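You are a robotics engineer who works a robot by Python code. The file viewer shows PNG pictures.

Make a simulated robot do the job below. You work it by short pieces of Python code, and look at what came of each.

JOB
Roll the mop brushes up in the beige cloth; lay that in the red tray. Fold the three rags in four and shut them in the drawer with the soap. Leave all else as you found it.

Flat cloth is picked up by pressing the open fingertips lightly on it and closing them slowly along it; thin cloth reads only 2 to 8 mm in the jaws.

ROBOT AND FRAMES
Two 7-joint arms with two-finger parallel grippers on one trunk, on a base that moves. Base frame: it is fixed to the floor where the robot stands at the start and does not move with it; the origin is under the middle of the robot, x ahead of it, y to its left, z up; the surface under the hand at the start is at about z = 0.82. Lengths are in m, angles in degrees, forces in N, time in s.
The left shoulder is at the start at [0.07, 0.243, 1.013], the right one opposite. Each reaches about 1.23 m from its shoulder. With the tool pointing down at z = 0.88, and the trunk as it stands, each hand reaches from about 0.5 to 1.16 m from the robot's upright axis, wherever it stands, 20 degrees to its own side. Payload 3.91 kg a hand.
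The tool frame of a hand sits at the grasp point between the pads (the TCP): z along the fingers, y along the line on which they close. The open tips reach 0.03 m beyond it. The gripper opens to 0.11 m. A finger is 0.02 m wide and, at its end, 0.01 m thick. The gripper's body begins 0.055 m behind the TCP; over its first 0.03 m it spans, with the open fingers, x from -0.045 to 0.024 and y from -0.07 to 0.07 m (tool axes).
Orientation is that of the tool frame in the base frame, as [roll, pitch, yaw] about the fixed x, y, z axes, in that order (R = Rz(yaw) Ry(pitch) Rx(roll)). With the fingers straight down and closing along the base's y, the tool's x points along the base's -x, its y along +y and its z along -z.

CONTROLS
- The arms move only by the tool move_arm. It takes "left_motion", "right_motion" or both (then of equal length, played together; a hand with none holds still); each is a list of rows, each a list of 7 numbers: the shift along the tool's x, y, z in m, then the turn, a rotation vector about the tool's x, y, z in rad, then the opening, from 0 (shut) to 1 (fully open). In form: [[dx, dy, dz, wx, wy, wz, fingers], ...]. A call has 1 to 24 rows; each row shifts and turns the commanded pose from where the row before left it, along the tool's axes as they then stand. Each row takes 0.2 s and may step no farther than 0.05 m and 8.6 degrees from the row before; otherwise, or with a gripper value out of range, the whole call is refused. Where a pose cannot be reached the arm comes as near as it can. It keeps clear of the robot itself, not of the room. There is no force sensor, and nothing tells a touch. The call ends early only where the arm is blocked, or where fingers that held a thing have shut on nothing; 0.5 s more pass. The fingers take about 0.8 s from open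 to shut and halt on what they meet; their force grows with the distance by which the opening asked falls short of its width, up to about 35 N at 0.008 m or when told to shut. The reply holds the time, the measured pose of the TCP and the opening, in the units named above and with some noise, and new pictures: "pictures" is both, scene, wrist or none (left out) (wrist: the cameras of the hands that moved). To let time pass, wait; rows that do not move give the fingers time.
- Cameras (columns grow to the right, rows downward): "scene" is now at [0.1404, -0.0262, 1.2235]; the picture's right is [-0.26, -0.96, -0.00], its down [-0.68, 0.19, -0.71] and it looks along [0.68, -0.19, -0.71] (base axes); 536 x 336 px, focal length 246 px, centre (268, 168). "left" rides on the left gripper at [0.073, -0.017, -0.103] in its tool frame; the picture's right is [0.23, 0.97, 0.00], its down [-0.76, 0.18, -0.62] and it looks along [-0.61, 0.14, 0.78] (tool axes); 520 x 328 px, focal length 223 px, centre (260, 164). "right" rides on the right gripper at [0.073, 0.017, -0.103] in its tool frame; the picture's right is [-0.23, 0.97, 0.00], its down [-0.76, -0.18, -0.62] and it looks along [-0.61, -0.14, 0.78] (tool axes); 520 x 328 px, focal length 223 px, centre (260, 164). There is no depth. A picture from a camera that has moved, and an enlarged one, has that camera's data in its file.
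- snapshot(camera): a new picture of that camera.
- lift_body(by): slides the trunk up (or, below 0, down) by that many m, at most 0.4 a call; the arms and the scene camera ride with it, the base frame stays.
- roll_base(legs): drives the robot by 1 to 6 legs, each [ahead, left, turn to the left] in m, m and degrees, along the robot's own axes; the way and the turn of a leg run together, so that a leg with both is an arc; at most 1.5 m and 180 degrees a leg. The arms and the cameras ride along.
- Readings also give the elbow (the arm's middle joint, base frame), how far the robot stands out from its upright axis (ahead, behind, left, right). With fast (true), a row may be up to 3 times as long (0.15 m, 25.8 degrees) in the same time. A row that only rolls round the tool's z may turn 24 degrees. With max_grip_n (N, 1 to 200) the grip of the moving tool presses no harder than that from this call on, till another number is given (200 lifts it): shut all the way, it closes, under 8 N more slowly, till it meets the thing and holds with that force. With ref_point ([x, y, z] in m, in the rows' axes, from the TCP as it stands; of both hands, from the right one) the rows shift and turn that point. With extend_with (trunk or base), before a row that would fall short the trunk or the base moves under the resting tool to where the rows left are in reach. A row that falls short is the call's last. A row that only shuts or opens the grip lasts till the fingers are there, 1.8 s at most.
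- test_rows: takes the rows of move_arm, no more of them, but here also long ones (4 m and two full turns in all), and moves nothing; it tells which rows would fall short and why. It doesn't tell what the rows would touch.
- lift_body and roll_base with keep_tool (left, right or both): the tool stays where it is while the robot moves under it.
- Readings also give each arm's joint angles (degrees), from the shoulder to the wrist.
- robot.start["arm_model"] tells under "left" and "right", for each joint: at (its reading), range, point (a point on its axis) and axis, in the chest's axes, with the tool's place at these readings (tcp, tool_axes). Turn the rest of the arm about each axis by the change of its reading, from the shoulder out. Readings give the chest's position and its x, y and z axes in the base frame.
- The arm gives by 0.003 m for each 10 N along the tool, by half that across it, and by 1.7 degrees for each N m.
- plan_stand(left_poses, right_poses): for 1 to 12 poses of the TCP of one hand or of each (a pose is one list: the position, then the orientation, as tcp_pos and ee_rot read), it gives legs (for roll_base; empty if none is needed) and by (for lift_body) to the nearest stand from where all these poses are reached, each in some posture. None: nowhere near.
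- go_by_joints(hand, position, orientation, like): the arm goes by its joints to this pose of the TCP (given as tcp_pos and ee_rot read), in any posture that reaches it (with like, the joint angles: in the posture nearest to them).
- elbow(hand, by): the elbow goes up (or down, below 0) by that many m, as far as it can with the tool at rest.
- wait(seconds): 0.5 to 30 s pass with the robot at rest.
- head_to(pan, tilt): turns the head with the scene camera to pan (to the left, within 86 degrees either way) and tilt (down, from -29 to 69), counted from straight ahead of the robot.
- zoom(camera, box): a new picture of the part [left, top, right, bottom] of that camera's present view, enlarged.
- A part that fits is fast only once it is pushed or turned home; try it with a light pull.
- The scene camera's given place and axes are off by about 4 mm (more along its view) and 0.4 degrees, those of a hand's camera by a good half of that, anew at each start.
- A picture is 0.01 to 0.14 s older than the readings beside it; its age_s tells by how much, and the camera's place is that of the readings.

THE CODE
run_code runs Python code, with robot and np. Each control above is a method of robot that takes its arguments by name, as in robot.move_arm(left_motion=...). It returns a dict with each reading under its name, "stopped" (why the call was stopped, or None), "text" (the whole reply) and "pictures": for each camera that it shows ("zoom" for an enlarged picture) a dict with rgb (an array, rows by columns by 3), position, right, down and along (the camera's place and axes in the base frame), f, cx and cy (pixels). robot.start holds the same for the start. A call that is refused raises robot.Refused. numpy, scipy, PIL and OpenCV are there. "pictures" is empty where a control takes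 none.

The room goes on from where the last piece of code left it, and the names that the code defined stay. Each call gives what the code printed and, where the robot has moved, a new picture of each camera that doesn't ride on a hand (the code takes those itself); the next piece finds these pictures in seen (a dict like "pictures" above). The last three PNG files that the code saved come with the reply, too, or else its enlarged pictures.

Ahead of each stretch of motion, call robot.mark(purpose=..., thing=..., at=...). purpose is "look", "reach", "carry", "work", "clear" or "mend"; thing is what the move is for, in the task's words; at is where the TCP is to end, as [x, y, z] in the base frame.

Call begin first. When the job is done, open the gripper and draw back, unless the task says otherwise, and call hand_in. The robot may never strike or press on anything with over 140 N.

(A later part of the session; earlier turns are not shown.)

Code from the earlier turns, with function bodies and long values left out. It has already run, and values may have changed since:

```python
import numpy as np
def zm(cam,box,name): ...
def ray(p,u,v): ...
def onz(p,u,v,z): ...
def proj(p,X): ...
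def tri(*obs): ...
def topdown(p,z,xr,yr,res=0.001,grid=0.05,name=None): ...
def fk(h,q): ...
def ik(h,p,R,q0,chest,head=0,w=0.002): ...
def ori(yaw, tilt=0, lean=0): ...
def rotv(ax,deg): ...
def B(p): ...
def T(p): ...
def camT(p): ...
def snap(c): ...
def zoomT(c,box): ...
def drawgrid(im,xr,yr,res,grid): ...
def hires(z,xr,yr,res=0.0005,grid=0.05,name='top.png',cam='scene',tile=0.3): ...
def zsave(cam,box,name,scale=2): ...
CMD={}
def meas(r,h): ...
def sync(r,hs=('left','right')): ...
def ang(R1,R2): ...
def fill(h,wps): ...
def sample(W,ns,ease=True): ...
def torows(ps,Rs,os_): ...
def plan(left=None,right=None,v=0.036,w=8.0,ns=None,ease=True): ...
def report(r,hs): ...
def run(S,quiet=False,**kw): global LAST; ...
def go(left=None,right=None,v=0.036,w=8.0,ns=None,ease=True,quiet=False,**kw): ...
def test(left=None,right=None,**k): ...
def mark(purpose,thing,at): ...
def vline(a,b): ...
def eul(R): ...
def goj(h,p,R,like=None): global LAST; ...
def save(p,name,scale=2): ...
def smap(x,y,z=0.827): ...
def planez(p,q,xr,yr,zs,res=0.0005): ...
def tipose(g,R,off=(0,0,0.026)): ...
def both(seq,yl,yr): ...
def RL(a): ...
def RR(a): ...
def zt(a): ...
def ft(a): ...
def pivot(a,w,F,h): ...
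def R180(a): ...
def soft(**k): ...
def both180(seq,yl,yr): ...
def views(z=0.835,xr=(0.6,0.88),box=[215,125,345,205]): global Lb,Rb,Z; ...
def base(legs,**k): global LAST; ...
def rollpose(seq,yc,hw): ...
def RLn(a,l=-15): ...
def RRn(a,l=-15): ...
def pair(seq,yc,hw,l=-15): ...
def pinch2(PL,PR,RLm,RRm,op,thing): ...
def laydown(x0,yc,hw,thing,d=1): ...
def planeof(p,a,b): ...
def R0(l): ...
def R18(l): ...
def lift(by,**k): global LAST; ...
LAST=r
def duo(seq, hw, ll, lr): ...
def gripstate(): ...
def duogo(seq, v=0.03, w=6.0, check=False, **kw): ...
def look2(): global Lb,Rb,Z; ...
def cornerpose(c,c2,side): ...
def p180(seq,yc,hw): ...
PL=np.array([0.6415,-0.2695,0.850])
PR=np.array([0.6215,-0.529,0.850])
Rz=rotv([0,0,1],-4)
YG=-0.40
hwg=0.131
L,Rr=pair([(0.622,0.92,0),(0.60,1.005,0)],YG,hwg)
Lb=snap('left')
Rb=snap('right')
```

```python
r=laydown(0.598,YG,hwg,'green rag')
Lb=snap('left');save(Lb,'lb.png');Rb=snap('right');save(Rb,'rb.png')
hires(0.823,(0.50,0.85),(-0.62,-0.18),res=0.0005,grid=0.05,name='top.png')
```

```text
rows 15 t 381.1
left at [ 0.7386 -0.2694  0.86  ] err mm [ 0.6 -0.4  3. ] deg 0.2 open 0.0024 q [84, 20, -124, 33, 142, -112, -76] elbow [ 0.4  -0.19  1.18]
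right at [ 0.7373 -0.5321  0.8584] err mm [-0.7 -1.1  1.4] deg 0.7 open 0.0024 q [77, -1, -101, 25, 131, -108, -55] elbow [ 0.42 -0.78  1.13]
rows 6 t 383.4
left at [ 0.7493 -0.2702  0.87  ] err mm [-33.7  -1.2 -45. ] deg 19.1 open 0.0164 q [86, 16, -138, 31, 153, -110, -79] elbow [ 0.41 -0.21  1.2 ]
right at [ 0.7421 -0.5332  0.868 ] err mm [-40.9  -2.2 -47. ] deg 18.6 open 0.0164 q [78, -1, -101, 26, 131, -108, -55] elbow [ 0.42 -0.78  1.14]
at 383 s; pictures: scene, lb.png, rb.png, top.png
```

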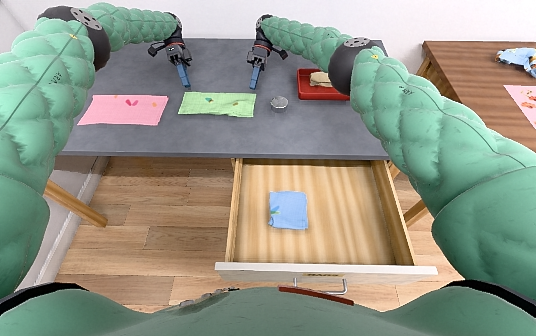

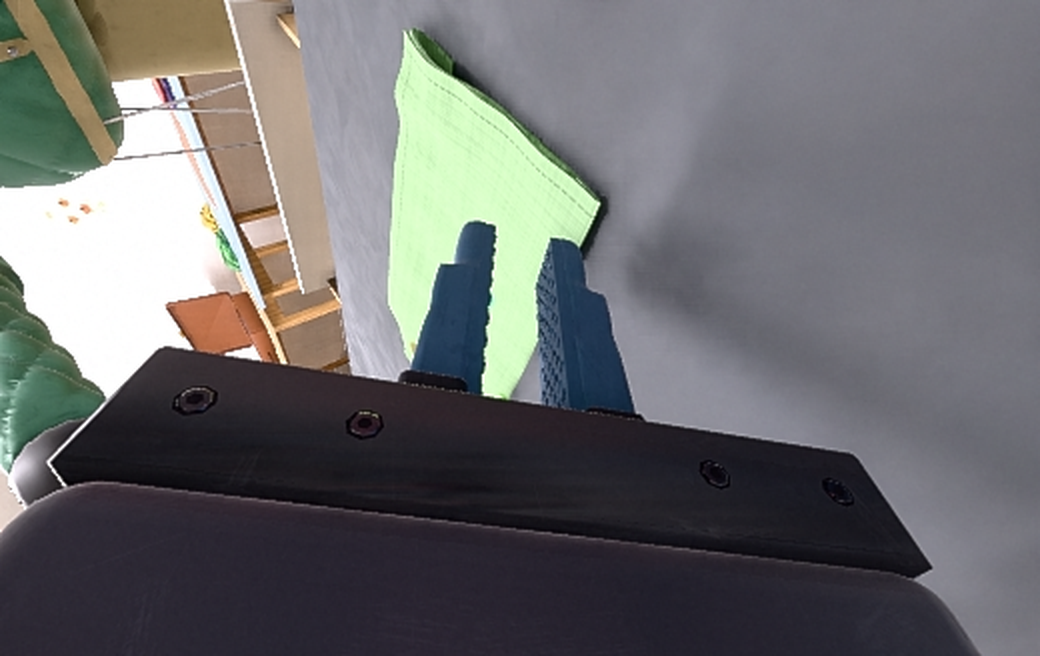

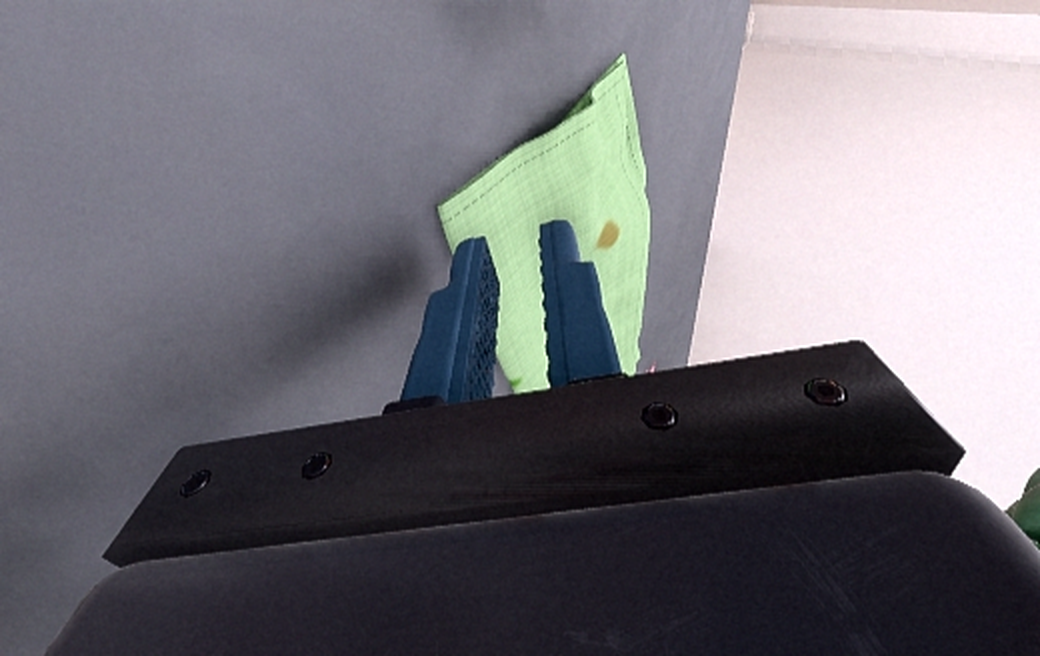

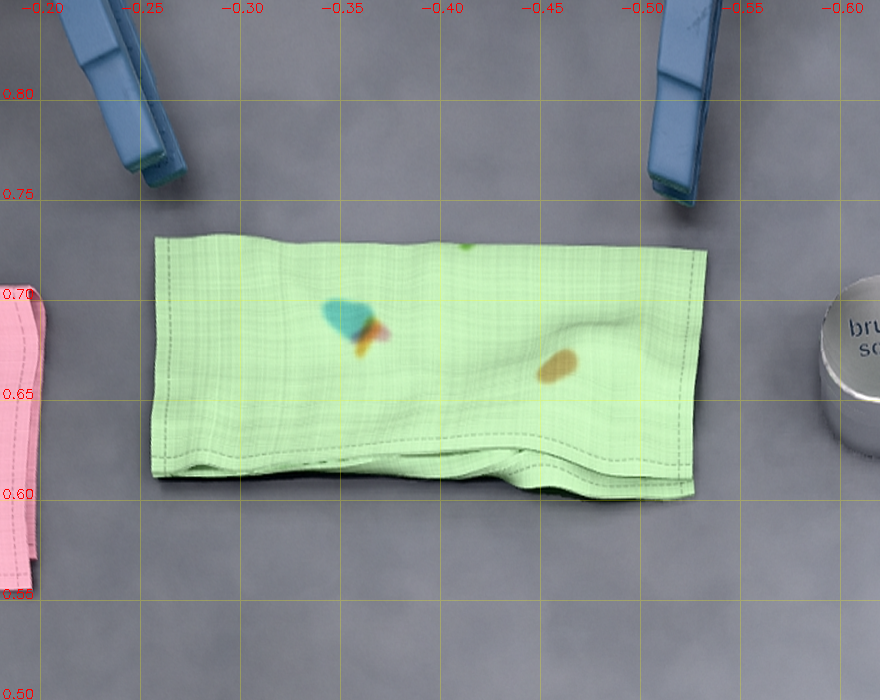

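```python
print(LAST['text'])
sync(LAST)
Z=zsave('scene',[172,84,262,126],'z1.png',2)
zsave('left',[180,0,320,130],'lb.png',2);zsave('right',[210,15,340,130],'rb.png',2)
```

```text
time: 383.4
left_tcp_pos: [0.7648, -0.2226, 0.87]
left_ee_rot: [-129.9, 9.7, 105.3]
left_opening: 0.0164
left_joint angles: [86.3, 16.4, -137.7, 30.6, 152.8, -110.4, -79.4]
left_elbow: [0.426, -0.186, 1.2]
left hand out of reach, approached as far as the arm can: row 2 (row 2: joint 6 at its end (1 is at the shoulder); short by 0.005 m and 0.0 degrees)
right_tcp_pos: [0.7741, -0.4856, 0.868]
right_ee_rot: [130.4, 10.2, -97.6]
right_opening: 0.0164
right_joint angles: [77.6, -1.2, -101.3, 25.5, 131.3, -108.0, -54.7]
right_elbow: [0.473, -0.751, 1.138]
right hand out of reach, approached as far as the arm can: row 2 (row 2: the arm is stretched; short by 0.011 m and 1.0 degrees)
left joints allow a turn about the tool's z of: [90.0, -250.0]
right joints allow a turn about the tool's z of: [230.0, -110.0]
trunk travel left (down, up): [-0.705, 0.235]
robot x, y, heading: [-0.1384, -0.6037, 4.1]
stands out: [1.12, 0.27, 0.46, 0.31]
chest position: [-0.1191, -0.6007, 1.2609]
chest axes: [[0.9968, 0.0792, -0.0134], [-0.0792, 0.9969, -0.0009], [0.0133, 0.0019, 0.9999]]
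head pan, tilt: [0.0, 55.9]
at 383 s; pictures: z1.png, lb.png, rb.png
```

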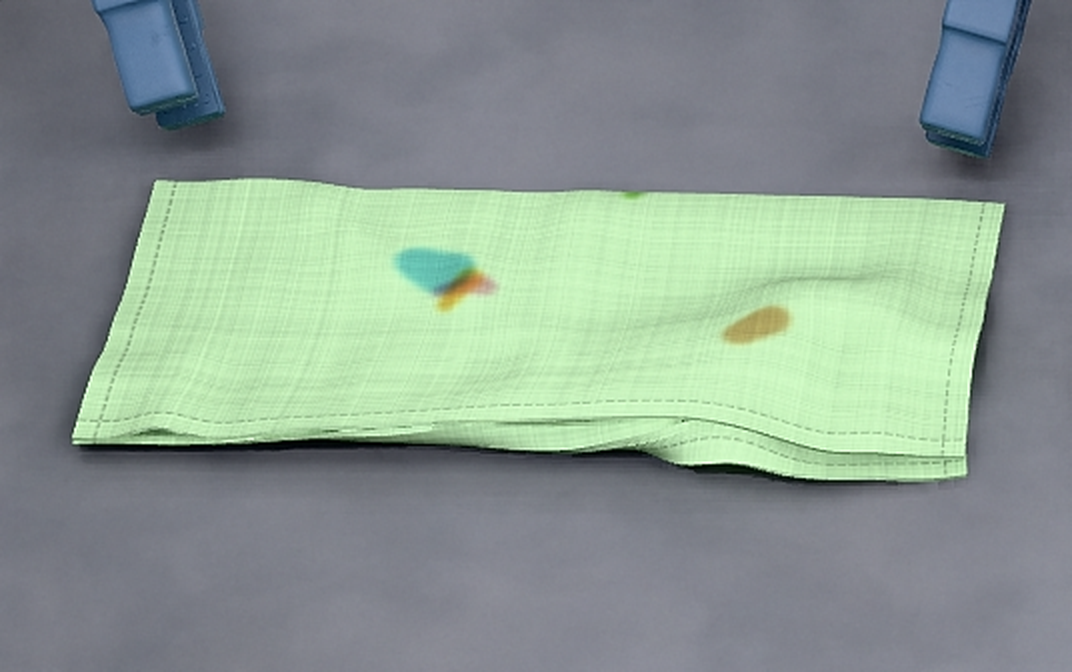

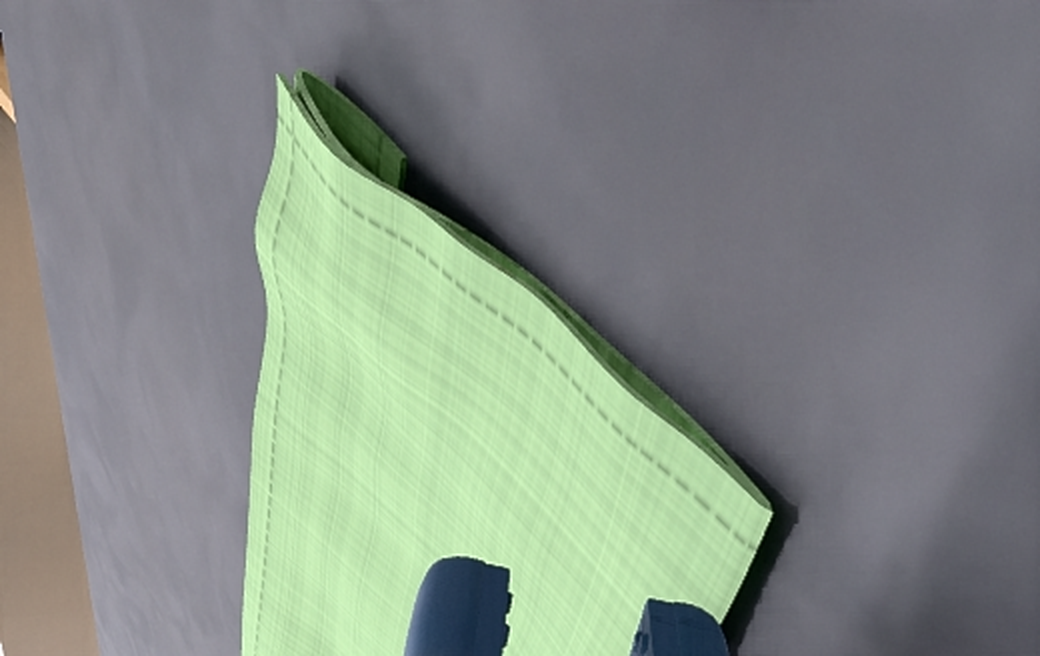

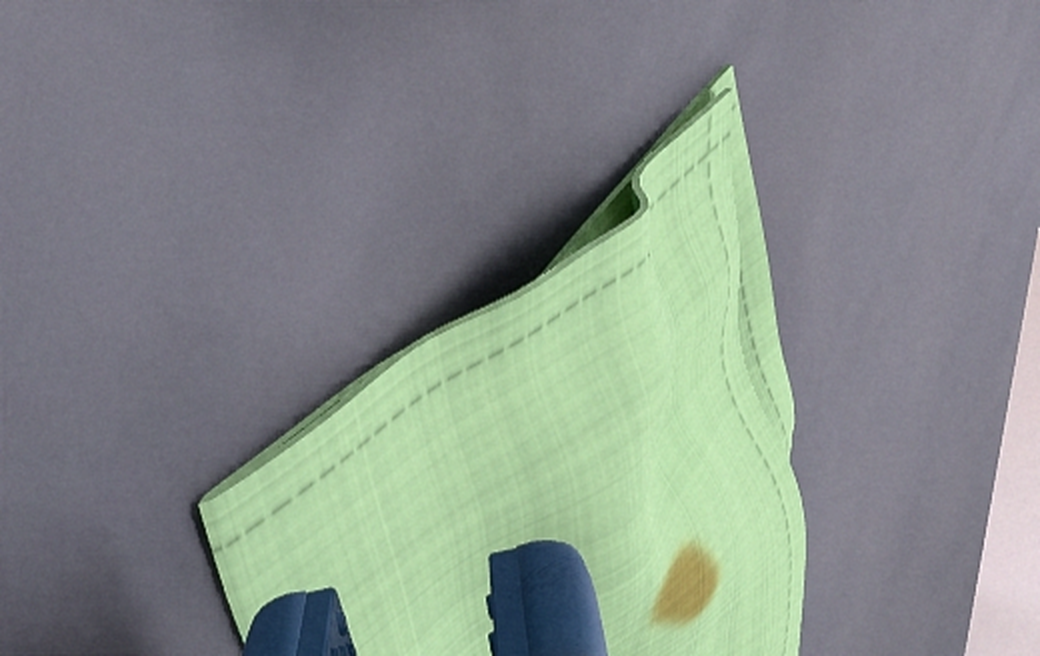

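```python
for nm,p,pts in (('L',Lb,[(601,205),(404,31)]),('R',Rb,[(439,207),(624,53)])):
    for u,v in pts: print(nm,np.round(onz(p,u/2,v/2,0.825),4))
PL=np.array([0.722,-0.297,0.8515]);PR=np.array([0.717,-0.500,0.8515])
Lw=[([0.745,-0.28,0.895],rotv([0,1,0],30)@ori(55,0,-10),0.024),(PL+[0.003,0,0.03],R0(-15),0.032)]
Rw=[([0.74,-0.52,0.895],rotv([0,1,0],30)@ori(-125,0,-8),0.024),(PR+[0.003,0,0.03],R180(15),0.032)]
test(left=Lw+[(PL,),(PL+[0.07,0,0.02],)],right=Rw+[(PR,),(PR+[0.07,0,0.02],)])
print(R0(-15)[:,2],R180(15)[:,2])
```

```text
L [ 0.7317 -0.2606  0.825 ]
L [ 0.6009 -0.266   0.825 ]
R [ 0.7281 -0.5443  0.825 ]
R [ 0.6126 -0.5375  0.825 ]
18 rows; every row is in reach
[-0.2588 -0.     -0.9659] [-0.2588  0.     -0.9659]
at 383 s; pictures: scene
```

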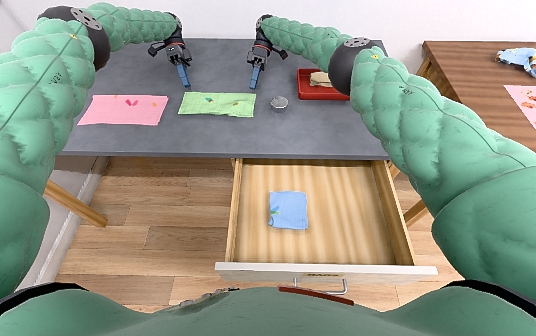

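```python
mark('mend','green rag',PL)
r=soft(left=Lw,right=Rw,v=0.025)
Lb=snap('left');save(Lb,'lb.png');Rb=snap('right');save(Rb,'rb.png')
```

```text
rows 14 t 386.6
left at [ 0.7236 -0.2961  0.8798] err mm [-1.4  0.9 -1.7] deg 0.5 open 0.0307 q [92, 34, -116, 72, 108, -79, -148] elbow [ 0.36 -0.07  1.27]
right at [ 0.7182 -0.4991  0.8804] err mm [-1.8  0.9 -1.1] deg 0.8 open 0.0304 q [93, 5, -120, 61, 119, -74, 49] elbow [ 0.44 -0.84  1.27]
at 387 s; pictures: scene, lb.png, rb.png
```

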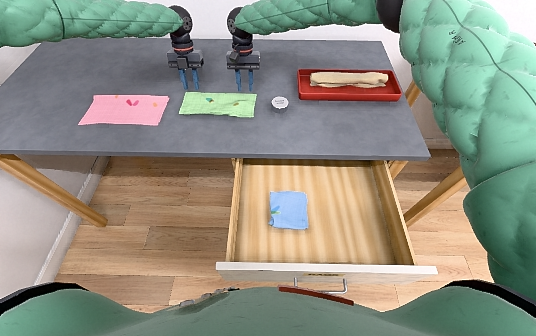

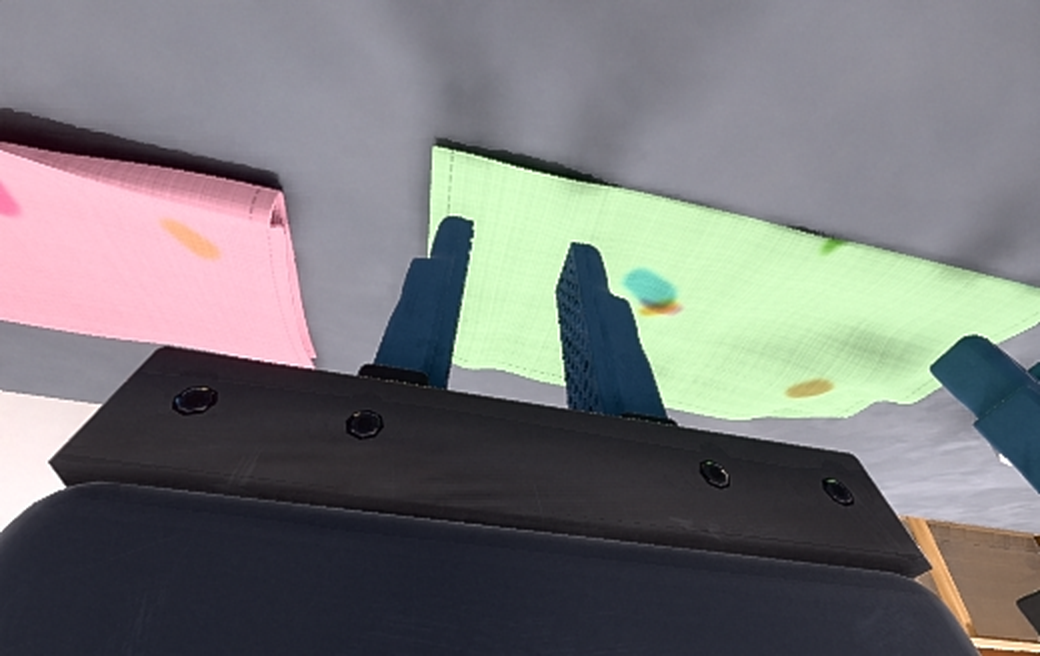

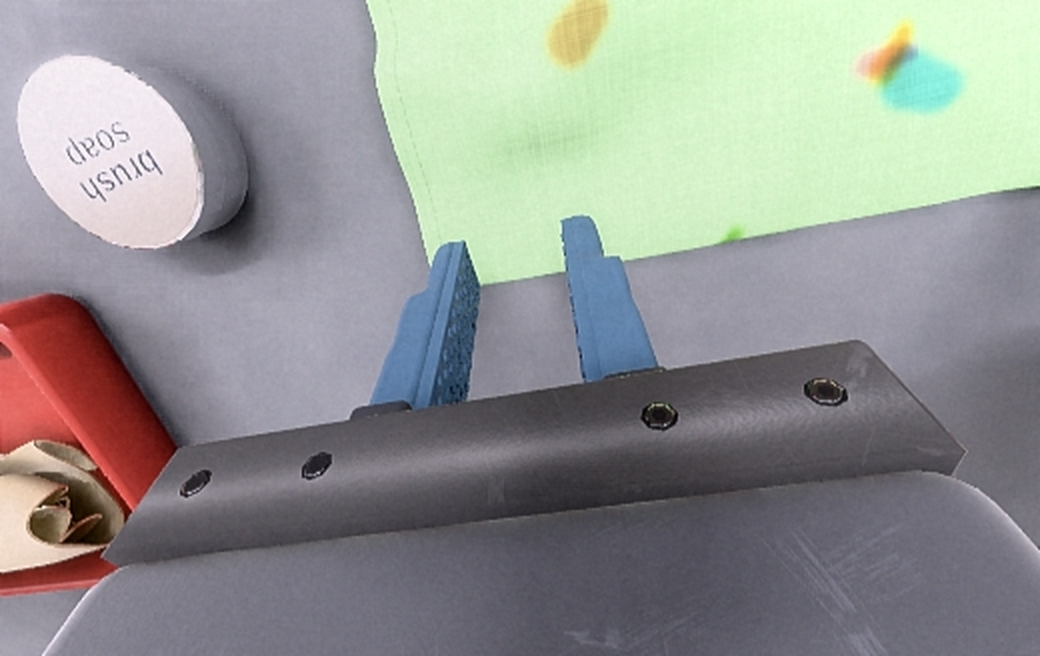

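```python
for nm,p,pts in (('L',Lb,[(434,146),(520,163),(600,184)]),('R',Rb,[(490,284),(550,274)])):
    for u,v in pts: print(nm,np.round(onz(p,u/2,v/2,0.824),4))
```

```text
L [ 0.7317 -0.2617  0.824 ]
L [ 0.7327 -0.2911  0.824 ]
L [ 0.7318 -0.3202  0.824 ]
R [ 0.727 -0.517  0.824]
R [ 0.7279 -0.492   0.824 ]
at 387 s; pictures: none, as the robot has not moved
```

```python
PL=np.array([0.7275,-0.297,0.8510]);PR=np.array([0.7235,-0.500,0.8510])
r=go(left=[(PL+[0,0,0.009],R0(-15),0.032),(PL,)],right=[(PR+[0,0,0.009],R180(15),0.032),(PR,)],v=[0.016,0.005])
r=soft(left=[(PL,None,0.004),(None,None,0.0)],right=[(PR,None,0.004),(None,None,0.0)],ns=[7,1],ease=False,max_grip_n=22)
Lb=snap('left');save(Lb,'lb.png');Rb=snap('right');save(Rb,'rb.png')
```

```text
rows 4 t 387.8
left at [ 0.7264 -0.2958  0.8524] err mm [-1.1  1.2  1.4] deg 0.3 open 0.0307 q [91, 32, -118, 69, 109, -77, -149] elbow [ 0.36 -0.08  1.25]
right at [ 0.7221 -0.4981  0.8532] err mm [-1.4  1.9  2.2] deg 0.7 open 0.0304 q [91, 4, -121, 58, 120, -74, 47] elbow [ 0.44 -0.83  1.25]
rows 8 t 391.7
left at [ 0.7273 -0.2956  0.8525] err mm [-0.2  1.4  1.5] deg 0.2 open 0.0 q [91, 32, -117, 69, 109, -78, -150] elbow [ 0.36 -0.08  1.25]
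right at [ 0.7225 -0.4984  0.8532] err mm [-1.   1.6  2.2] deg 0.8 open 0.0034 q [91, 4, -121, 58, 120, -74, 47] elbow [ 0.44 -0.83  1.25]
at 392 s; pictures: scene, lb.png, rb.png
```

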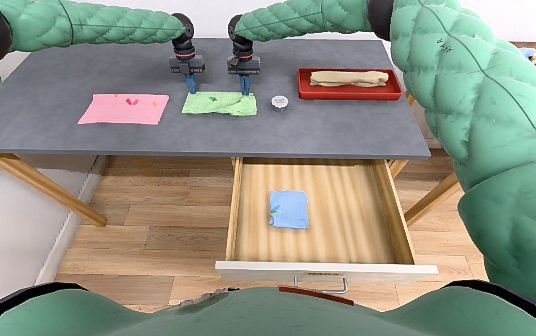

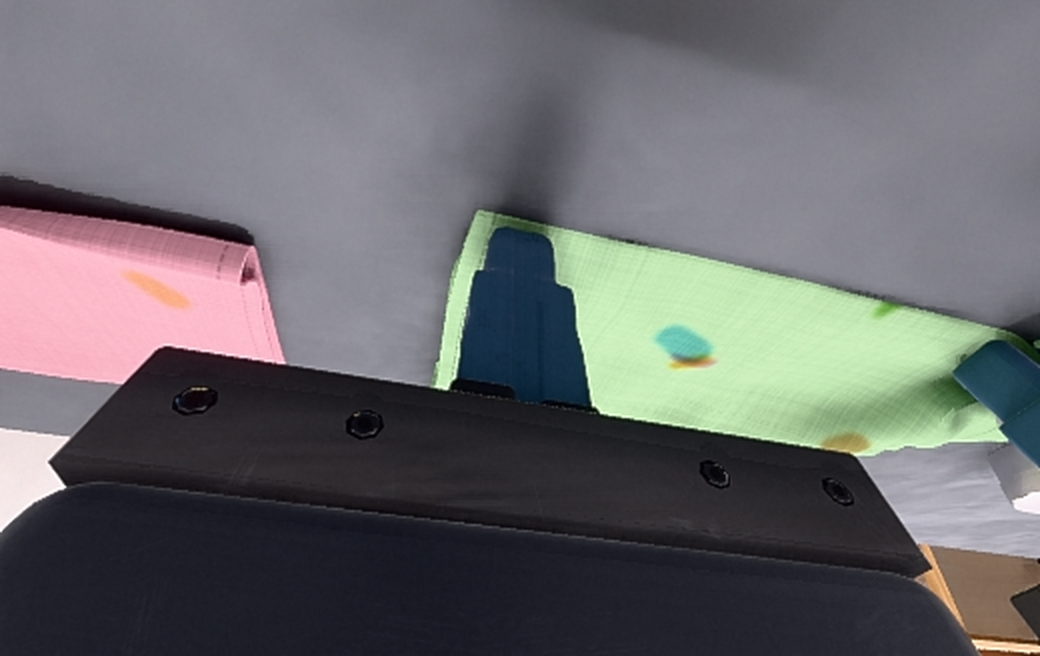

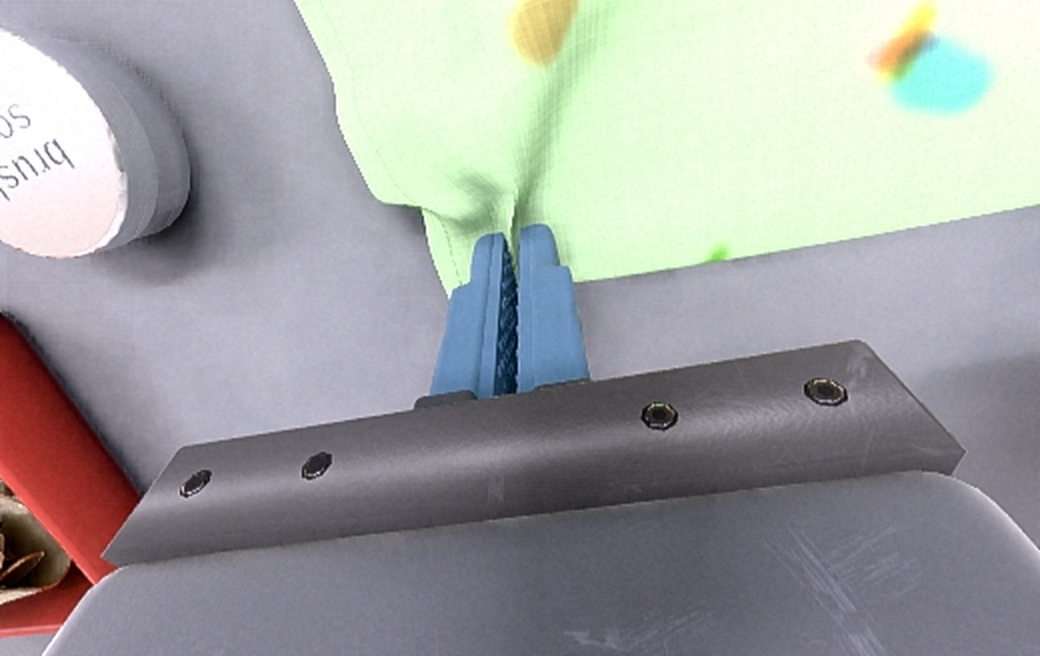

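```python
q=onz(Lb,478/2,210/2,0.824);print(q)
y0=q[1]-0.032
P0=np.array([0.7275,y0,0.8495]);P1=P0+[0,-0.014,0]
mark('mend','green rag',P1)
r=soft(left=[([0.7275,-0.300,0.860],None,0.010),([0.7275,y0,0.860],None,0.034),(P0,None,0.034)],ns=[1,3,2])
r=soft(left=[(P1,None,0.004),(None,None,0.0)],ns=[7,1],ease=False,max_grip_n=22)
Lb=snap('left');save(Lb,'lb.png');Rb=snap('right');save(Rb,'rb.png')
```

```text
[ 0.7351 -0.2795  0.824 ]
rows 6 t 393.2
left at [ 0.7266 -0.3104  0.8525] err mm [-0.9  1.   3. ] deg 0.3 open 0.0342 q [91, 31, -118, 69, 109, -77, -148] elbow [ 0.37 -0.09  1.25]
rows 8 t 395.5
left at [ 0.728  -0.3237  0.8524] err mm [0.5 1.8 2.9] deg 0.2 open 0.002 q [90, 31, -117, 69, 109, -78, -148] elbow [ 0.37 -0.1   1.25]
at 396 s; pictures: scene, lb.png, rb.png
```

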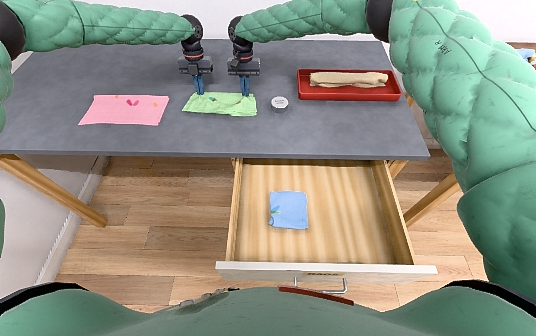

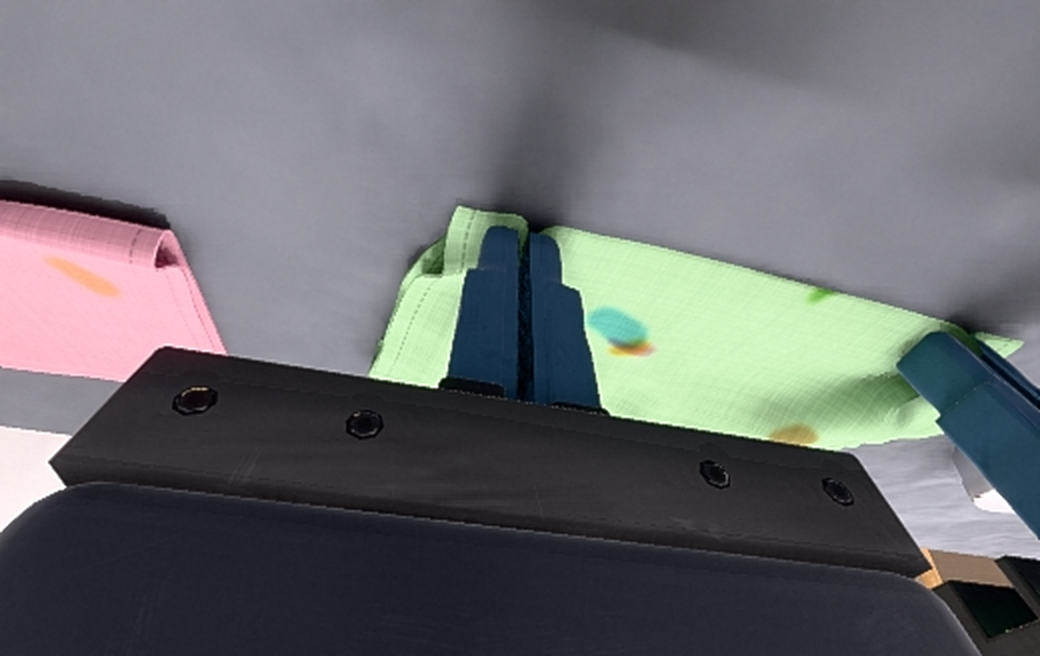

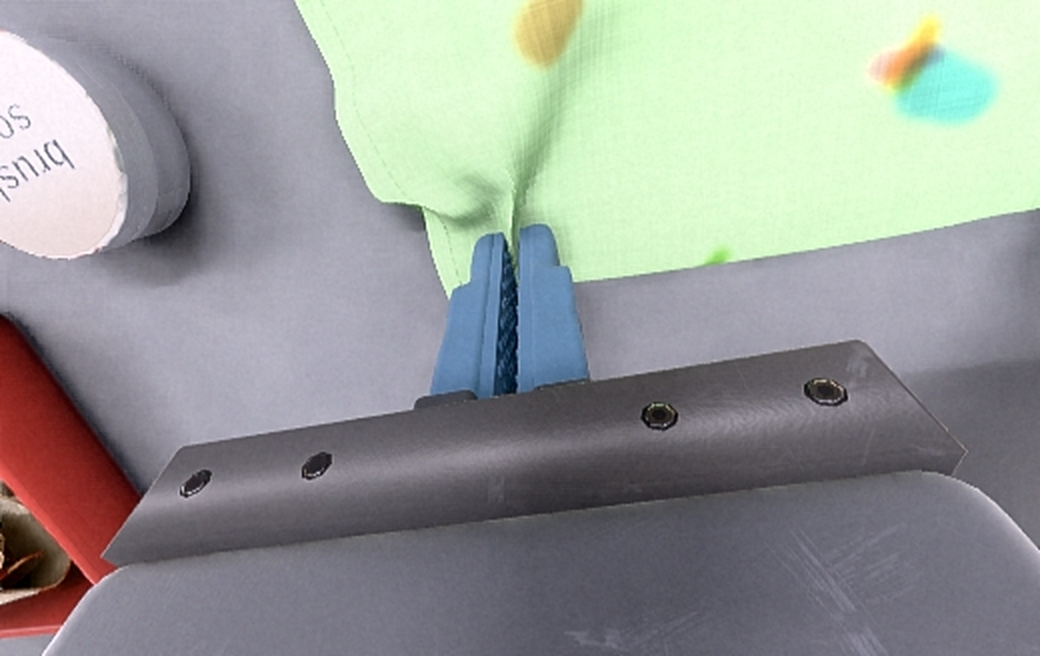

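```python
PL=CMD['left'][0].copy();PR=CMD['right'][0].copy()
mark('mend','green rag',PL+[0.07,0,0.008])
r=soft(left=[(PL+[0.012,0,0.012],),(PL+[0.07,0,0.010],)],right=[(PR+[0.013,0,0.011],),(PR+[0.073,0,0.009],)],v=[0.01,0.012])
Z=zsave('scene',[172,74,262,126],'z1.png',2)
hires(0.823,(0.55,0.85),(-0.62,-0.18),res=0.0005,grid=0.05,name='top.png')
```

```text
rows 8 t 397.6
left at [ 0.7963 -0.3248  0.8579] err mm [-1.2  0.6 -1.6] deg 0.2 open 0.002 q [88, 24, -115, 54, 111, -82, -155] elbow [ 0.4  -0.15  1.23]
right at [ 0.7941 -0.4992  0.8595] err mm [-2.4  0.8 -0.5] deg 0.7 open 0.0034 q [87, -2, -118, 39, 119, -81, 37] elbow [ 0.44 -0.77  1.21]
at 398 s; pictures: scene, z1.png, top.png
```

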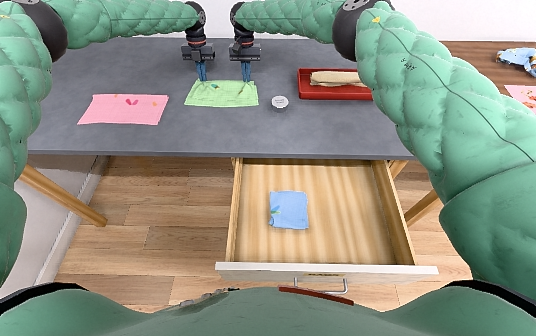

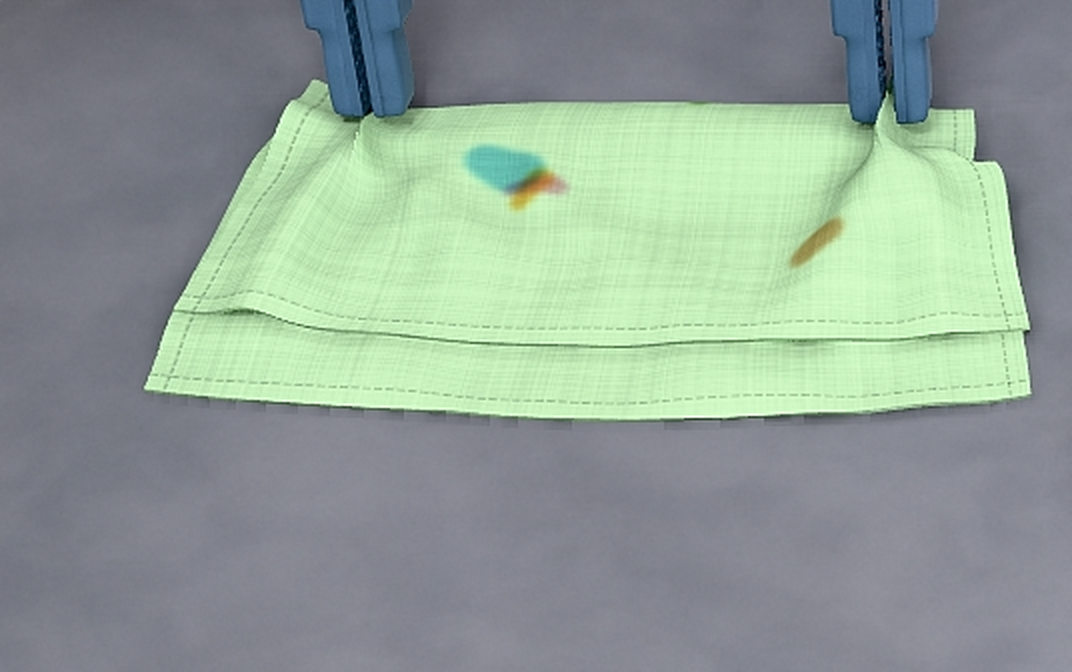

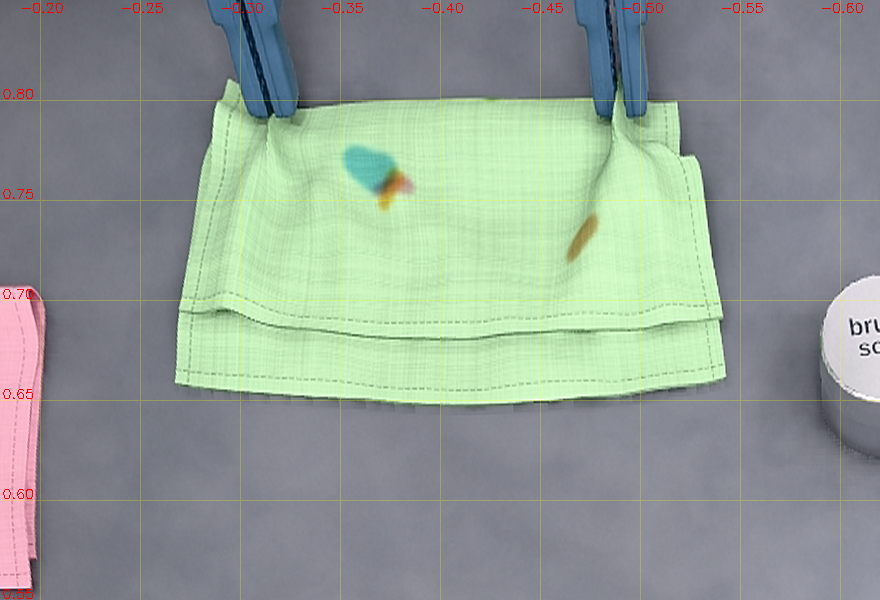

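```python
PL=np.array([0.7975,-0.3254,0.8510]);PR=np.array([0.7965,-0.500,0.8515])
mark('clear','green rag',PL+[0,0.014,0])
r=soft(left=[(PL,None,0.0),(PL+[0,0.0145,0],None,0.032)],right=[(PR,None,0.0),(PR+[0,-0.0135,0],None,0.030)],ns=[1,6],ease=False)
QL=np.array([0.694,-0.325,0.870]);QR=np.array([0.694,-0.492,0.870])
mark('reach','green rag',QL)
r=soft(left=[(PL+[-0.004,0.015,0.02],None,0.032),([0.745,-0.316,0.884],None,0.045),(QL,None,0.06)],right=[(PR+[-0.004,-0.014,0.02],None,0.030),([0.745,-0.505,0.884],None,0.045),(QR,None,0.06)],v=[0.012,0.025,0.022])
Z=zsave('scene',[172,74,262,126],'z1.png',2)
Lb=snap('left');save(Lb,'lb.png');Rb=snap('right');save(Rb,'rb.png')
```

```text
rows 7 t 399.4
left at [ 0.7974 -0.3112  0.8526] err mm [-0.1 -0.3  1.6] deg 0.1 open 0.0315 q [88, 24, -116, 52, 111, -81, -157] elbow [ 0.4  -0.15  1.23]
right at [ 0.7954 -0.5114  0.8533] err mm [-1.1  2.1  1.8] deg 0.4 open 0.03 q [87, -2, -120, 38, 121, -81, 36] elbow [ 0.44 -0.78  1.21]
rows 8 t 401.5
left at [ 0.6928 -0.3234  0.8681] err mm [-1.2  1.6 -1.9] deg 0.4 open 0.0601 q [93, 34, -118, 77, 108, -76, -144] elbow [ 0.35 -0.07  1.27]
right at [ 0.6925 -0.4907  0.8683] err mm [-1.5  1.3 -1.7] deg 0.8 open 0.0602 q [93, 6, -121, 65, 119, -72, 52] elbow [ 0.44 -0.85  1.27]
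at 401 s; pictures: scene, z1.png, lb.png, rb.png
```

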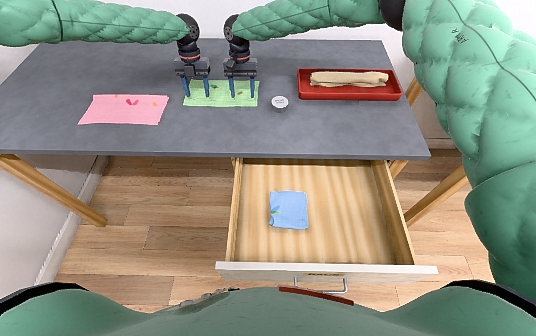

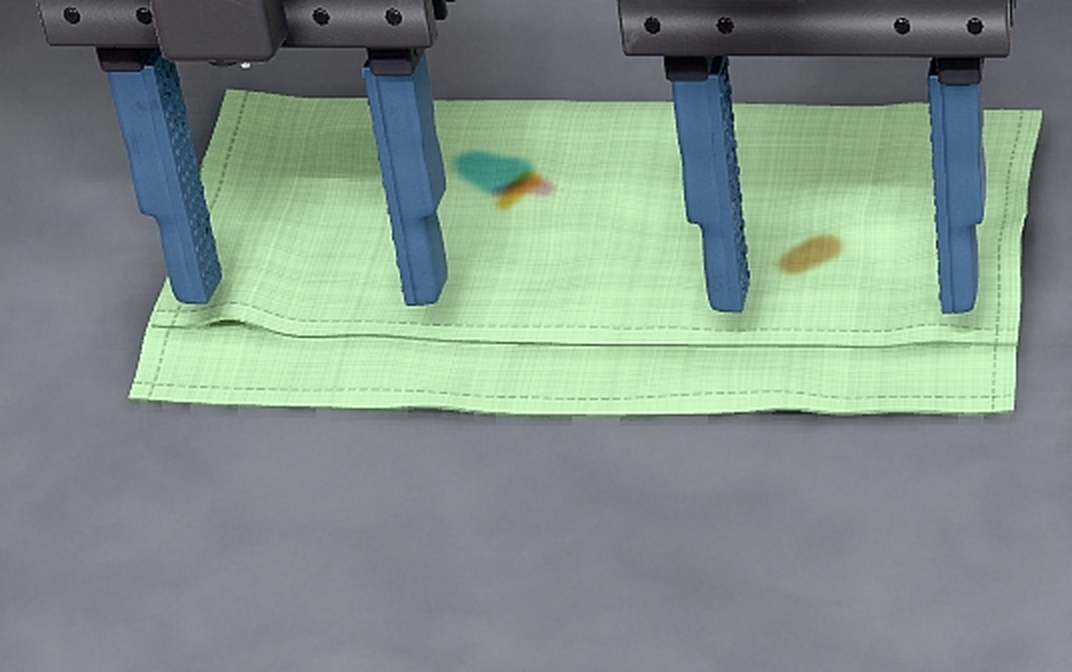

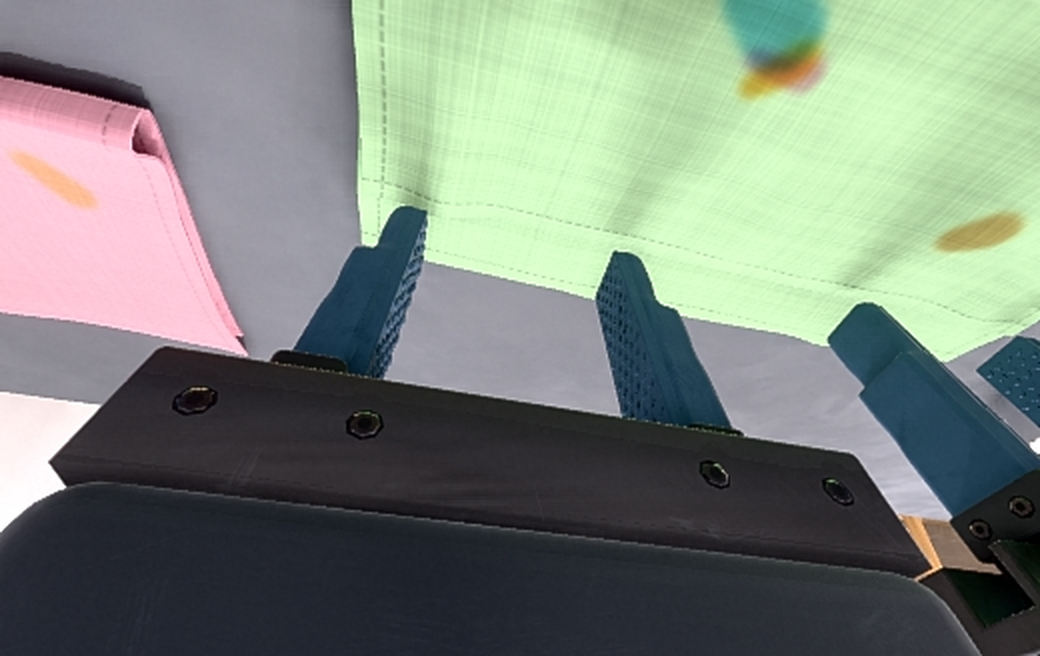

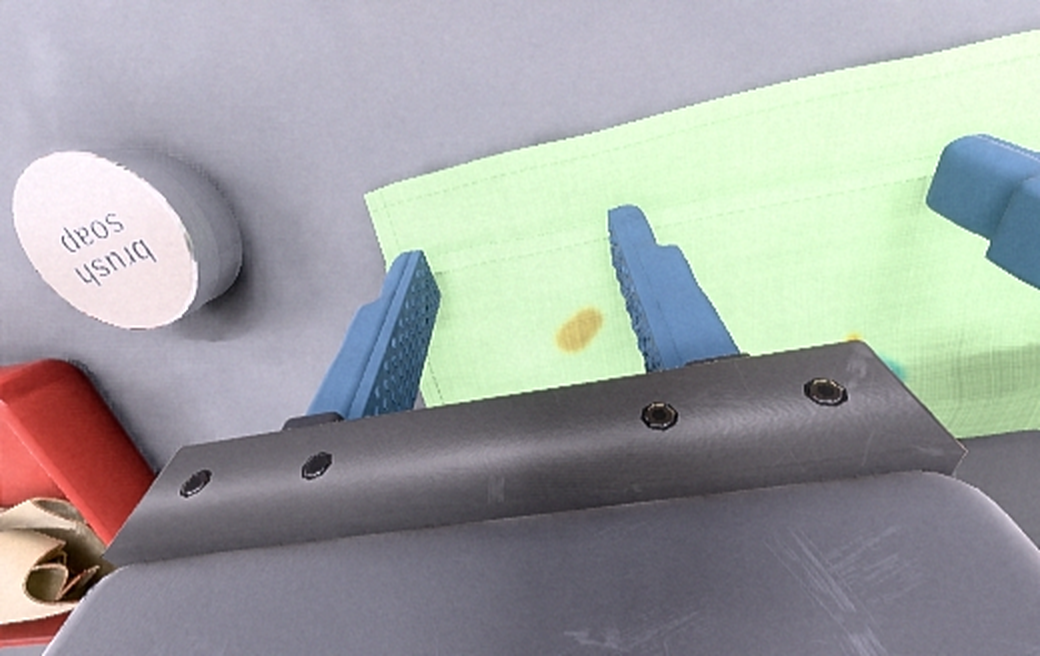

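```python
QL=np.array([0.696,-0.325,0.8525]);QR=np.array([0.694,-0.492,0.8530])
mark('work','green rag',QL+[-0.021,0,0])
r=soft(left=[(QL+[0,0,0.004],),(QL,),(QL+[-0.023,0,0],)],right=[(QR+[0,0,0.004],),(QR,),(QR+[-0.020,0,0],)],ns=[1,1,4])
Z=zsave('scene',[172,74,262,126],'z1.png',2)
Lb=snap('left');save(Lb,'lb.png');Rb=snap('right');save(Rb,'rb.png')
```

```text
rows 6 t 403.1
left at [ 0.6733 -0.3244  0.853 ] err mm [0.3 0.6 0.5] deg 0.4 open 0.0599 q [93, 35, -119, 80, 107, -74, -142] elbow [ 0.35 -0.06  1.26]
right at [ 0.6737 -0.49    0.8537] err mm [-0.3  2.   0.7] deg 0.8 open 0.0602 q [94, 6, -122, 68, 118, -70, 54] elbow [ 0.44 -0.85  1.27]
at 403 s; pictures: scene, z1.png, lb.png, rb.png
```

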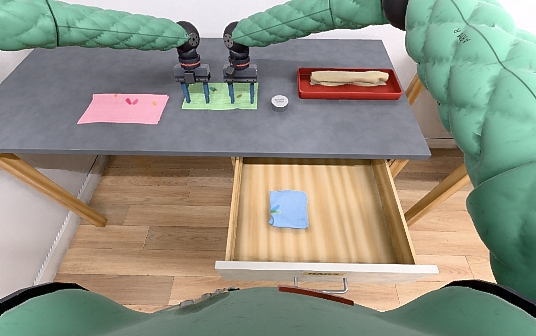

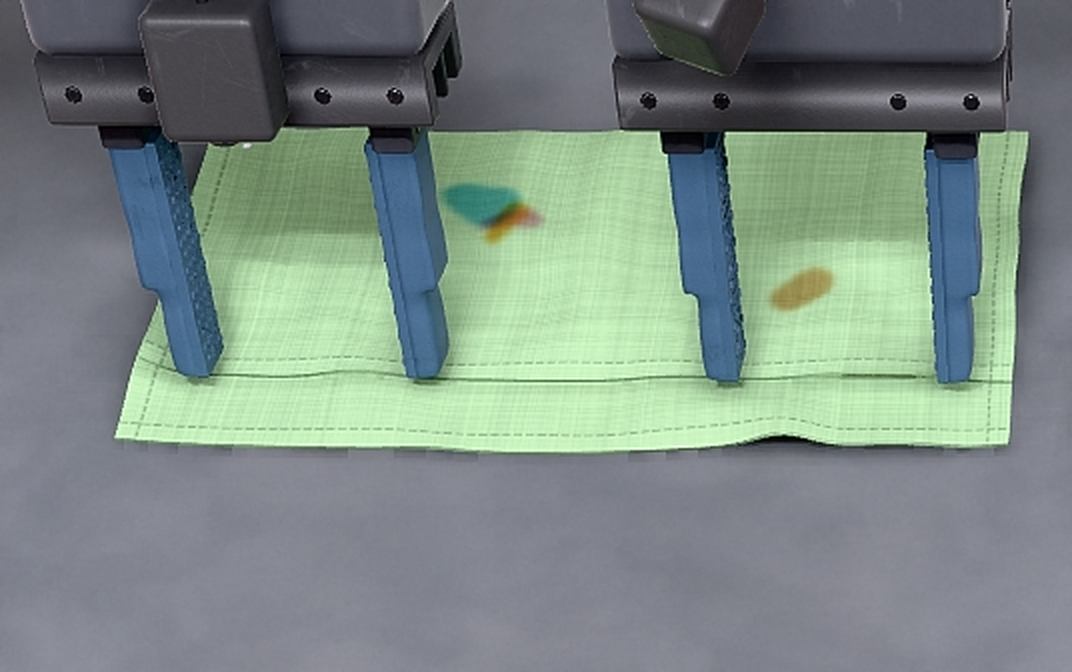

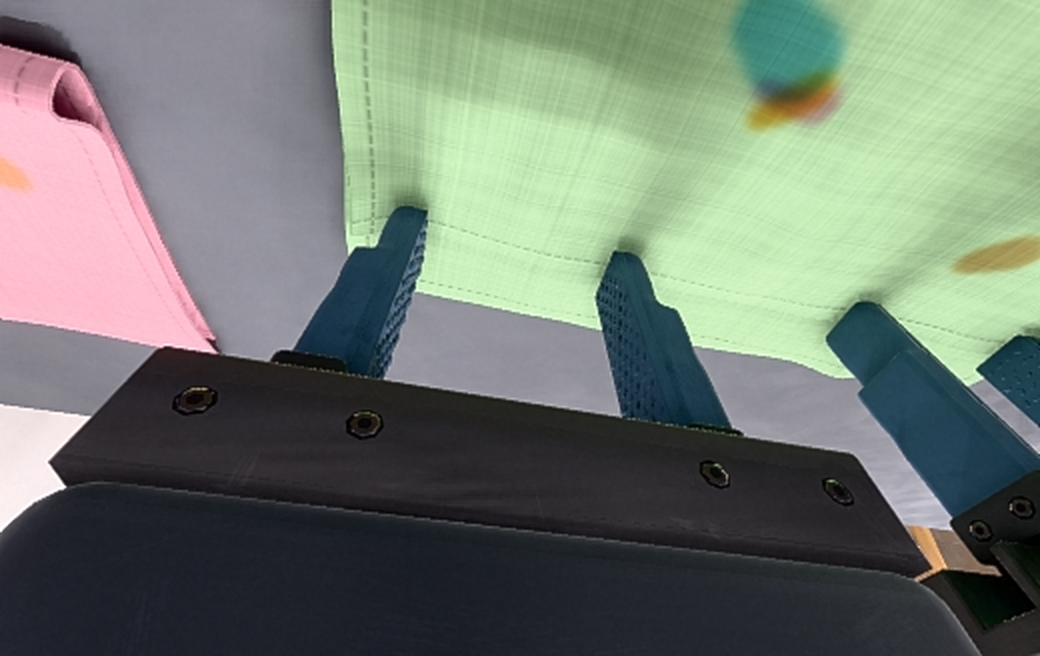

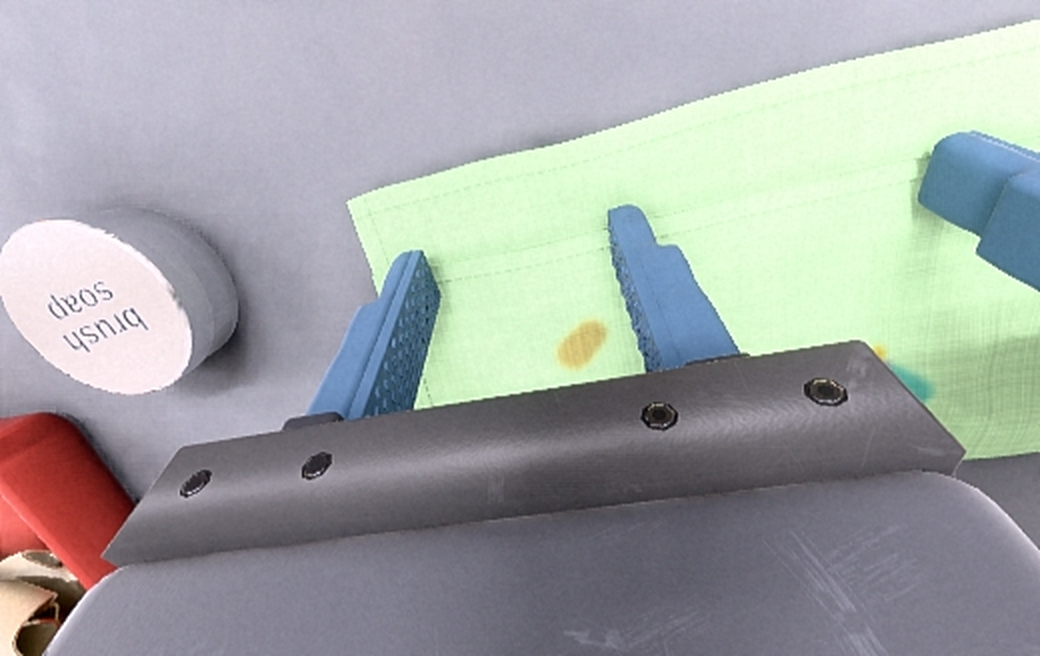

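```python
QL=np.array([0.673,-0.309,0.8512]);QR=np.array([0.674,-0.509,0.8515])
mark('work','green rag',QL+[-0.02,-0.014,0])
r=soft(left=[([0.673,-0.324,0.860],None,0.058),(QL+[0,0,0.009],None,0.032),(QL,None,0.032)],right=[([0.674,-0.493,0.860],None,0.058),(QR+[0,0,0.009],None,0.032),(QR,None,0.032)],ns=[1,3,2],quiet=True)
QL1=QL+[0,-0.0145,0];QR1=QR+[0,0.0145,0]
r=soft(left=[(QL1,None,0.004),(None,None,0.0)],right=[(QR1,None,0.004),(None,None,0.0)],ns=[7,1],ease=False,max_grip_n=22)
Z=zsave('scene',[172,74,262,126],'z1.png',2)
Lb=snap('left');save(Lb,'lb.png');Rb=snap('right');save(Rb,'rb.png')
```

```text
rows 8 t 407.4
left at [ 0.6735 -0.322   0.8527] err mm [0.5 1.5 1.5] deg 0.4 open 0.0022 q [93, 35, -119, 80, 107, -75, -142] elbow [ 0.35 -0.06  1.26]
right at [ 0.6732 -0.4923  0.8535] err mm [-0.8  2.2  2. ] deg 0.7 open 0.0021 q [93, 6, -121, 68, 118, -71, 53] elbow [ 0.44 -0.85  1.27]
at 407 s; pictures: scene, z1.png, lb.png, rb.png
```

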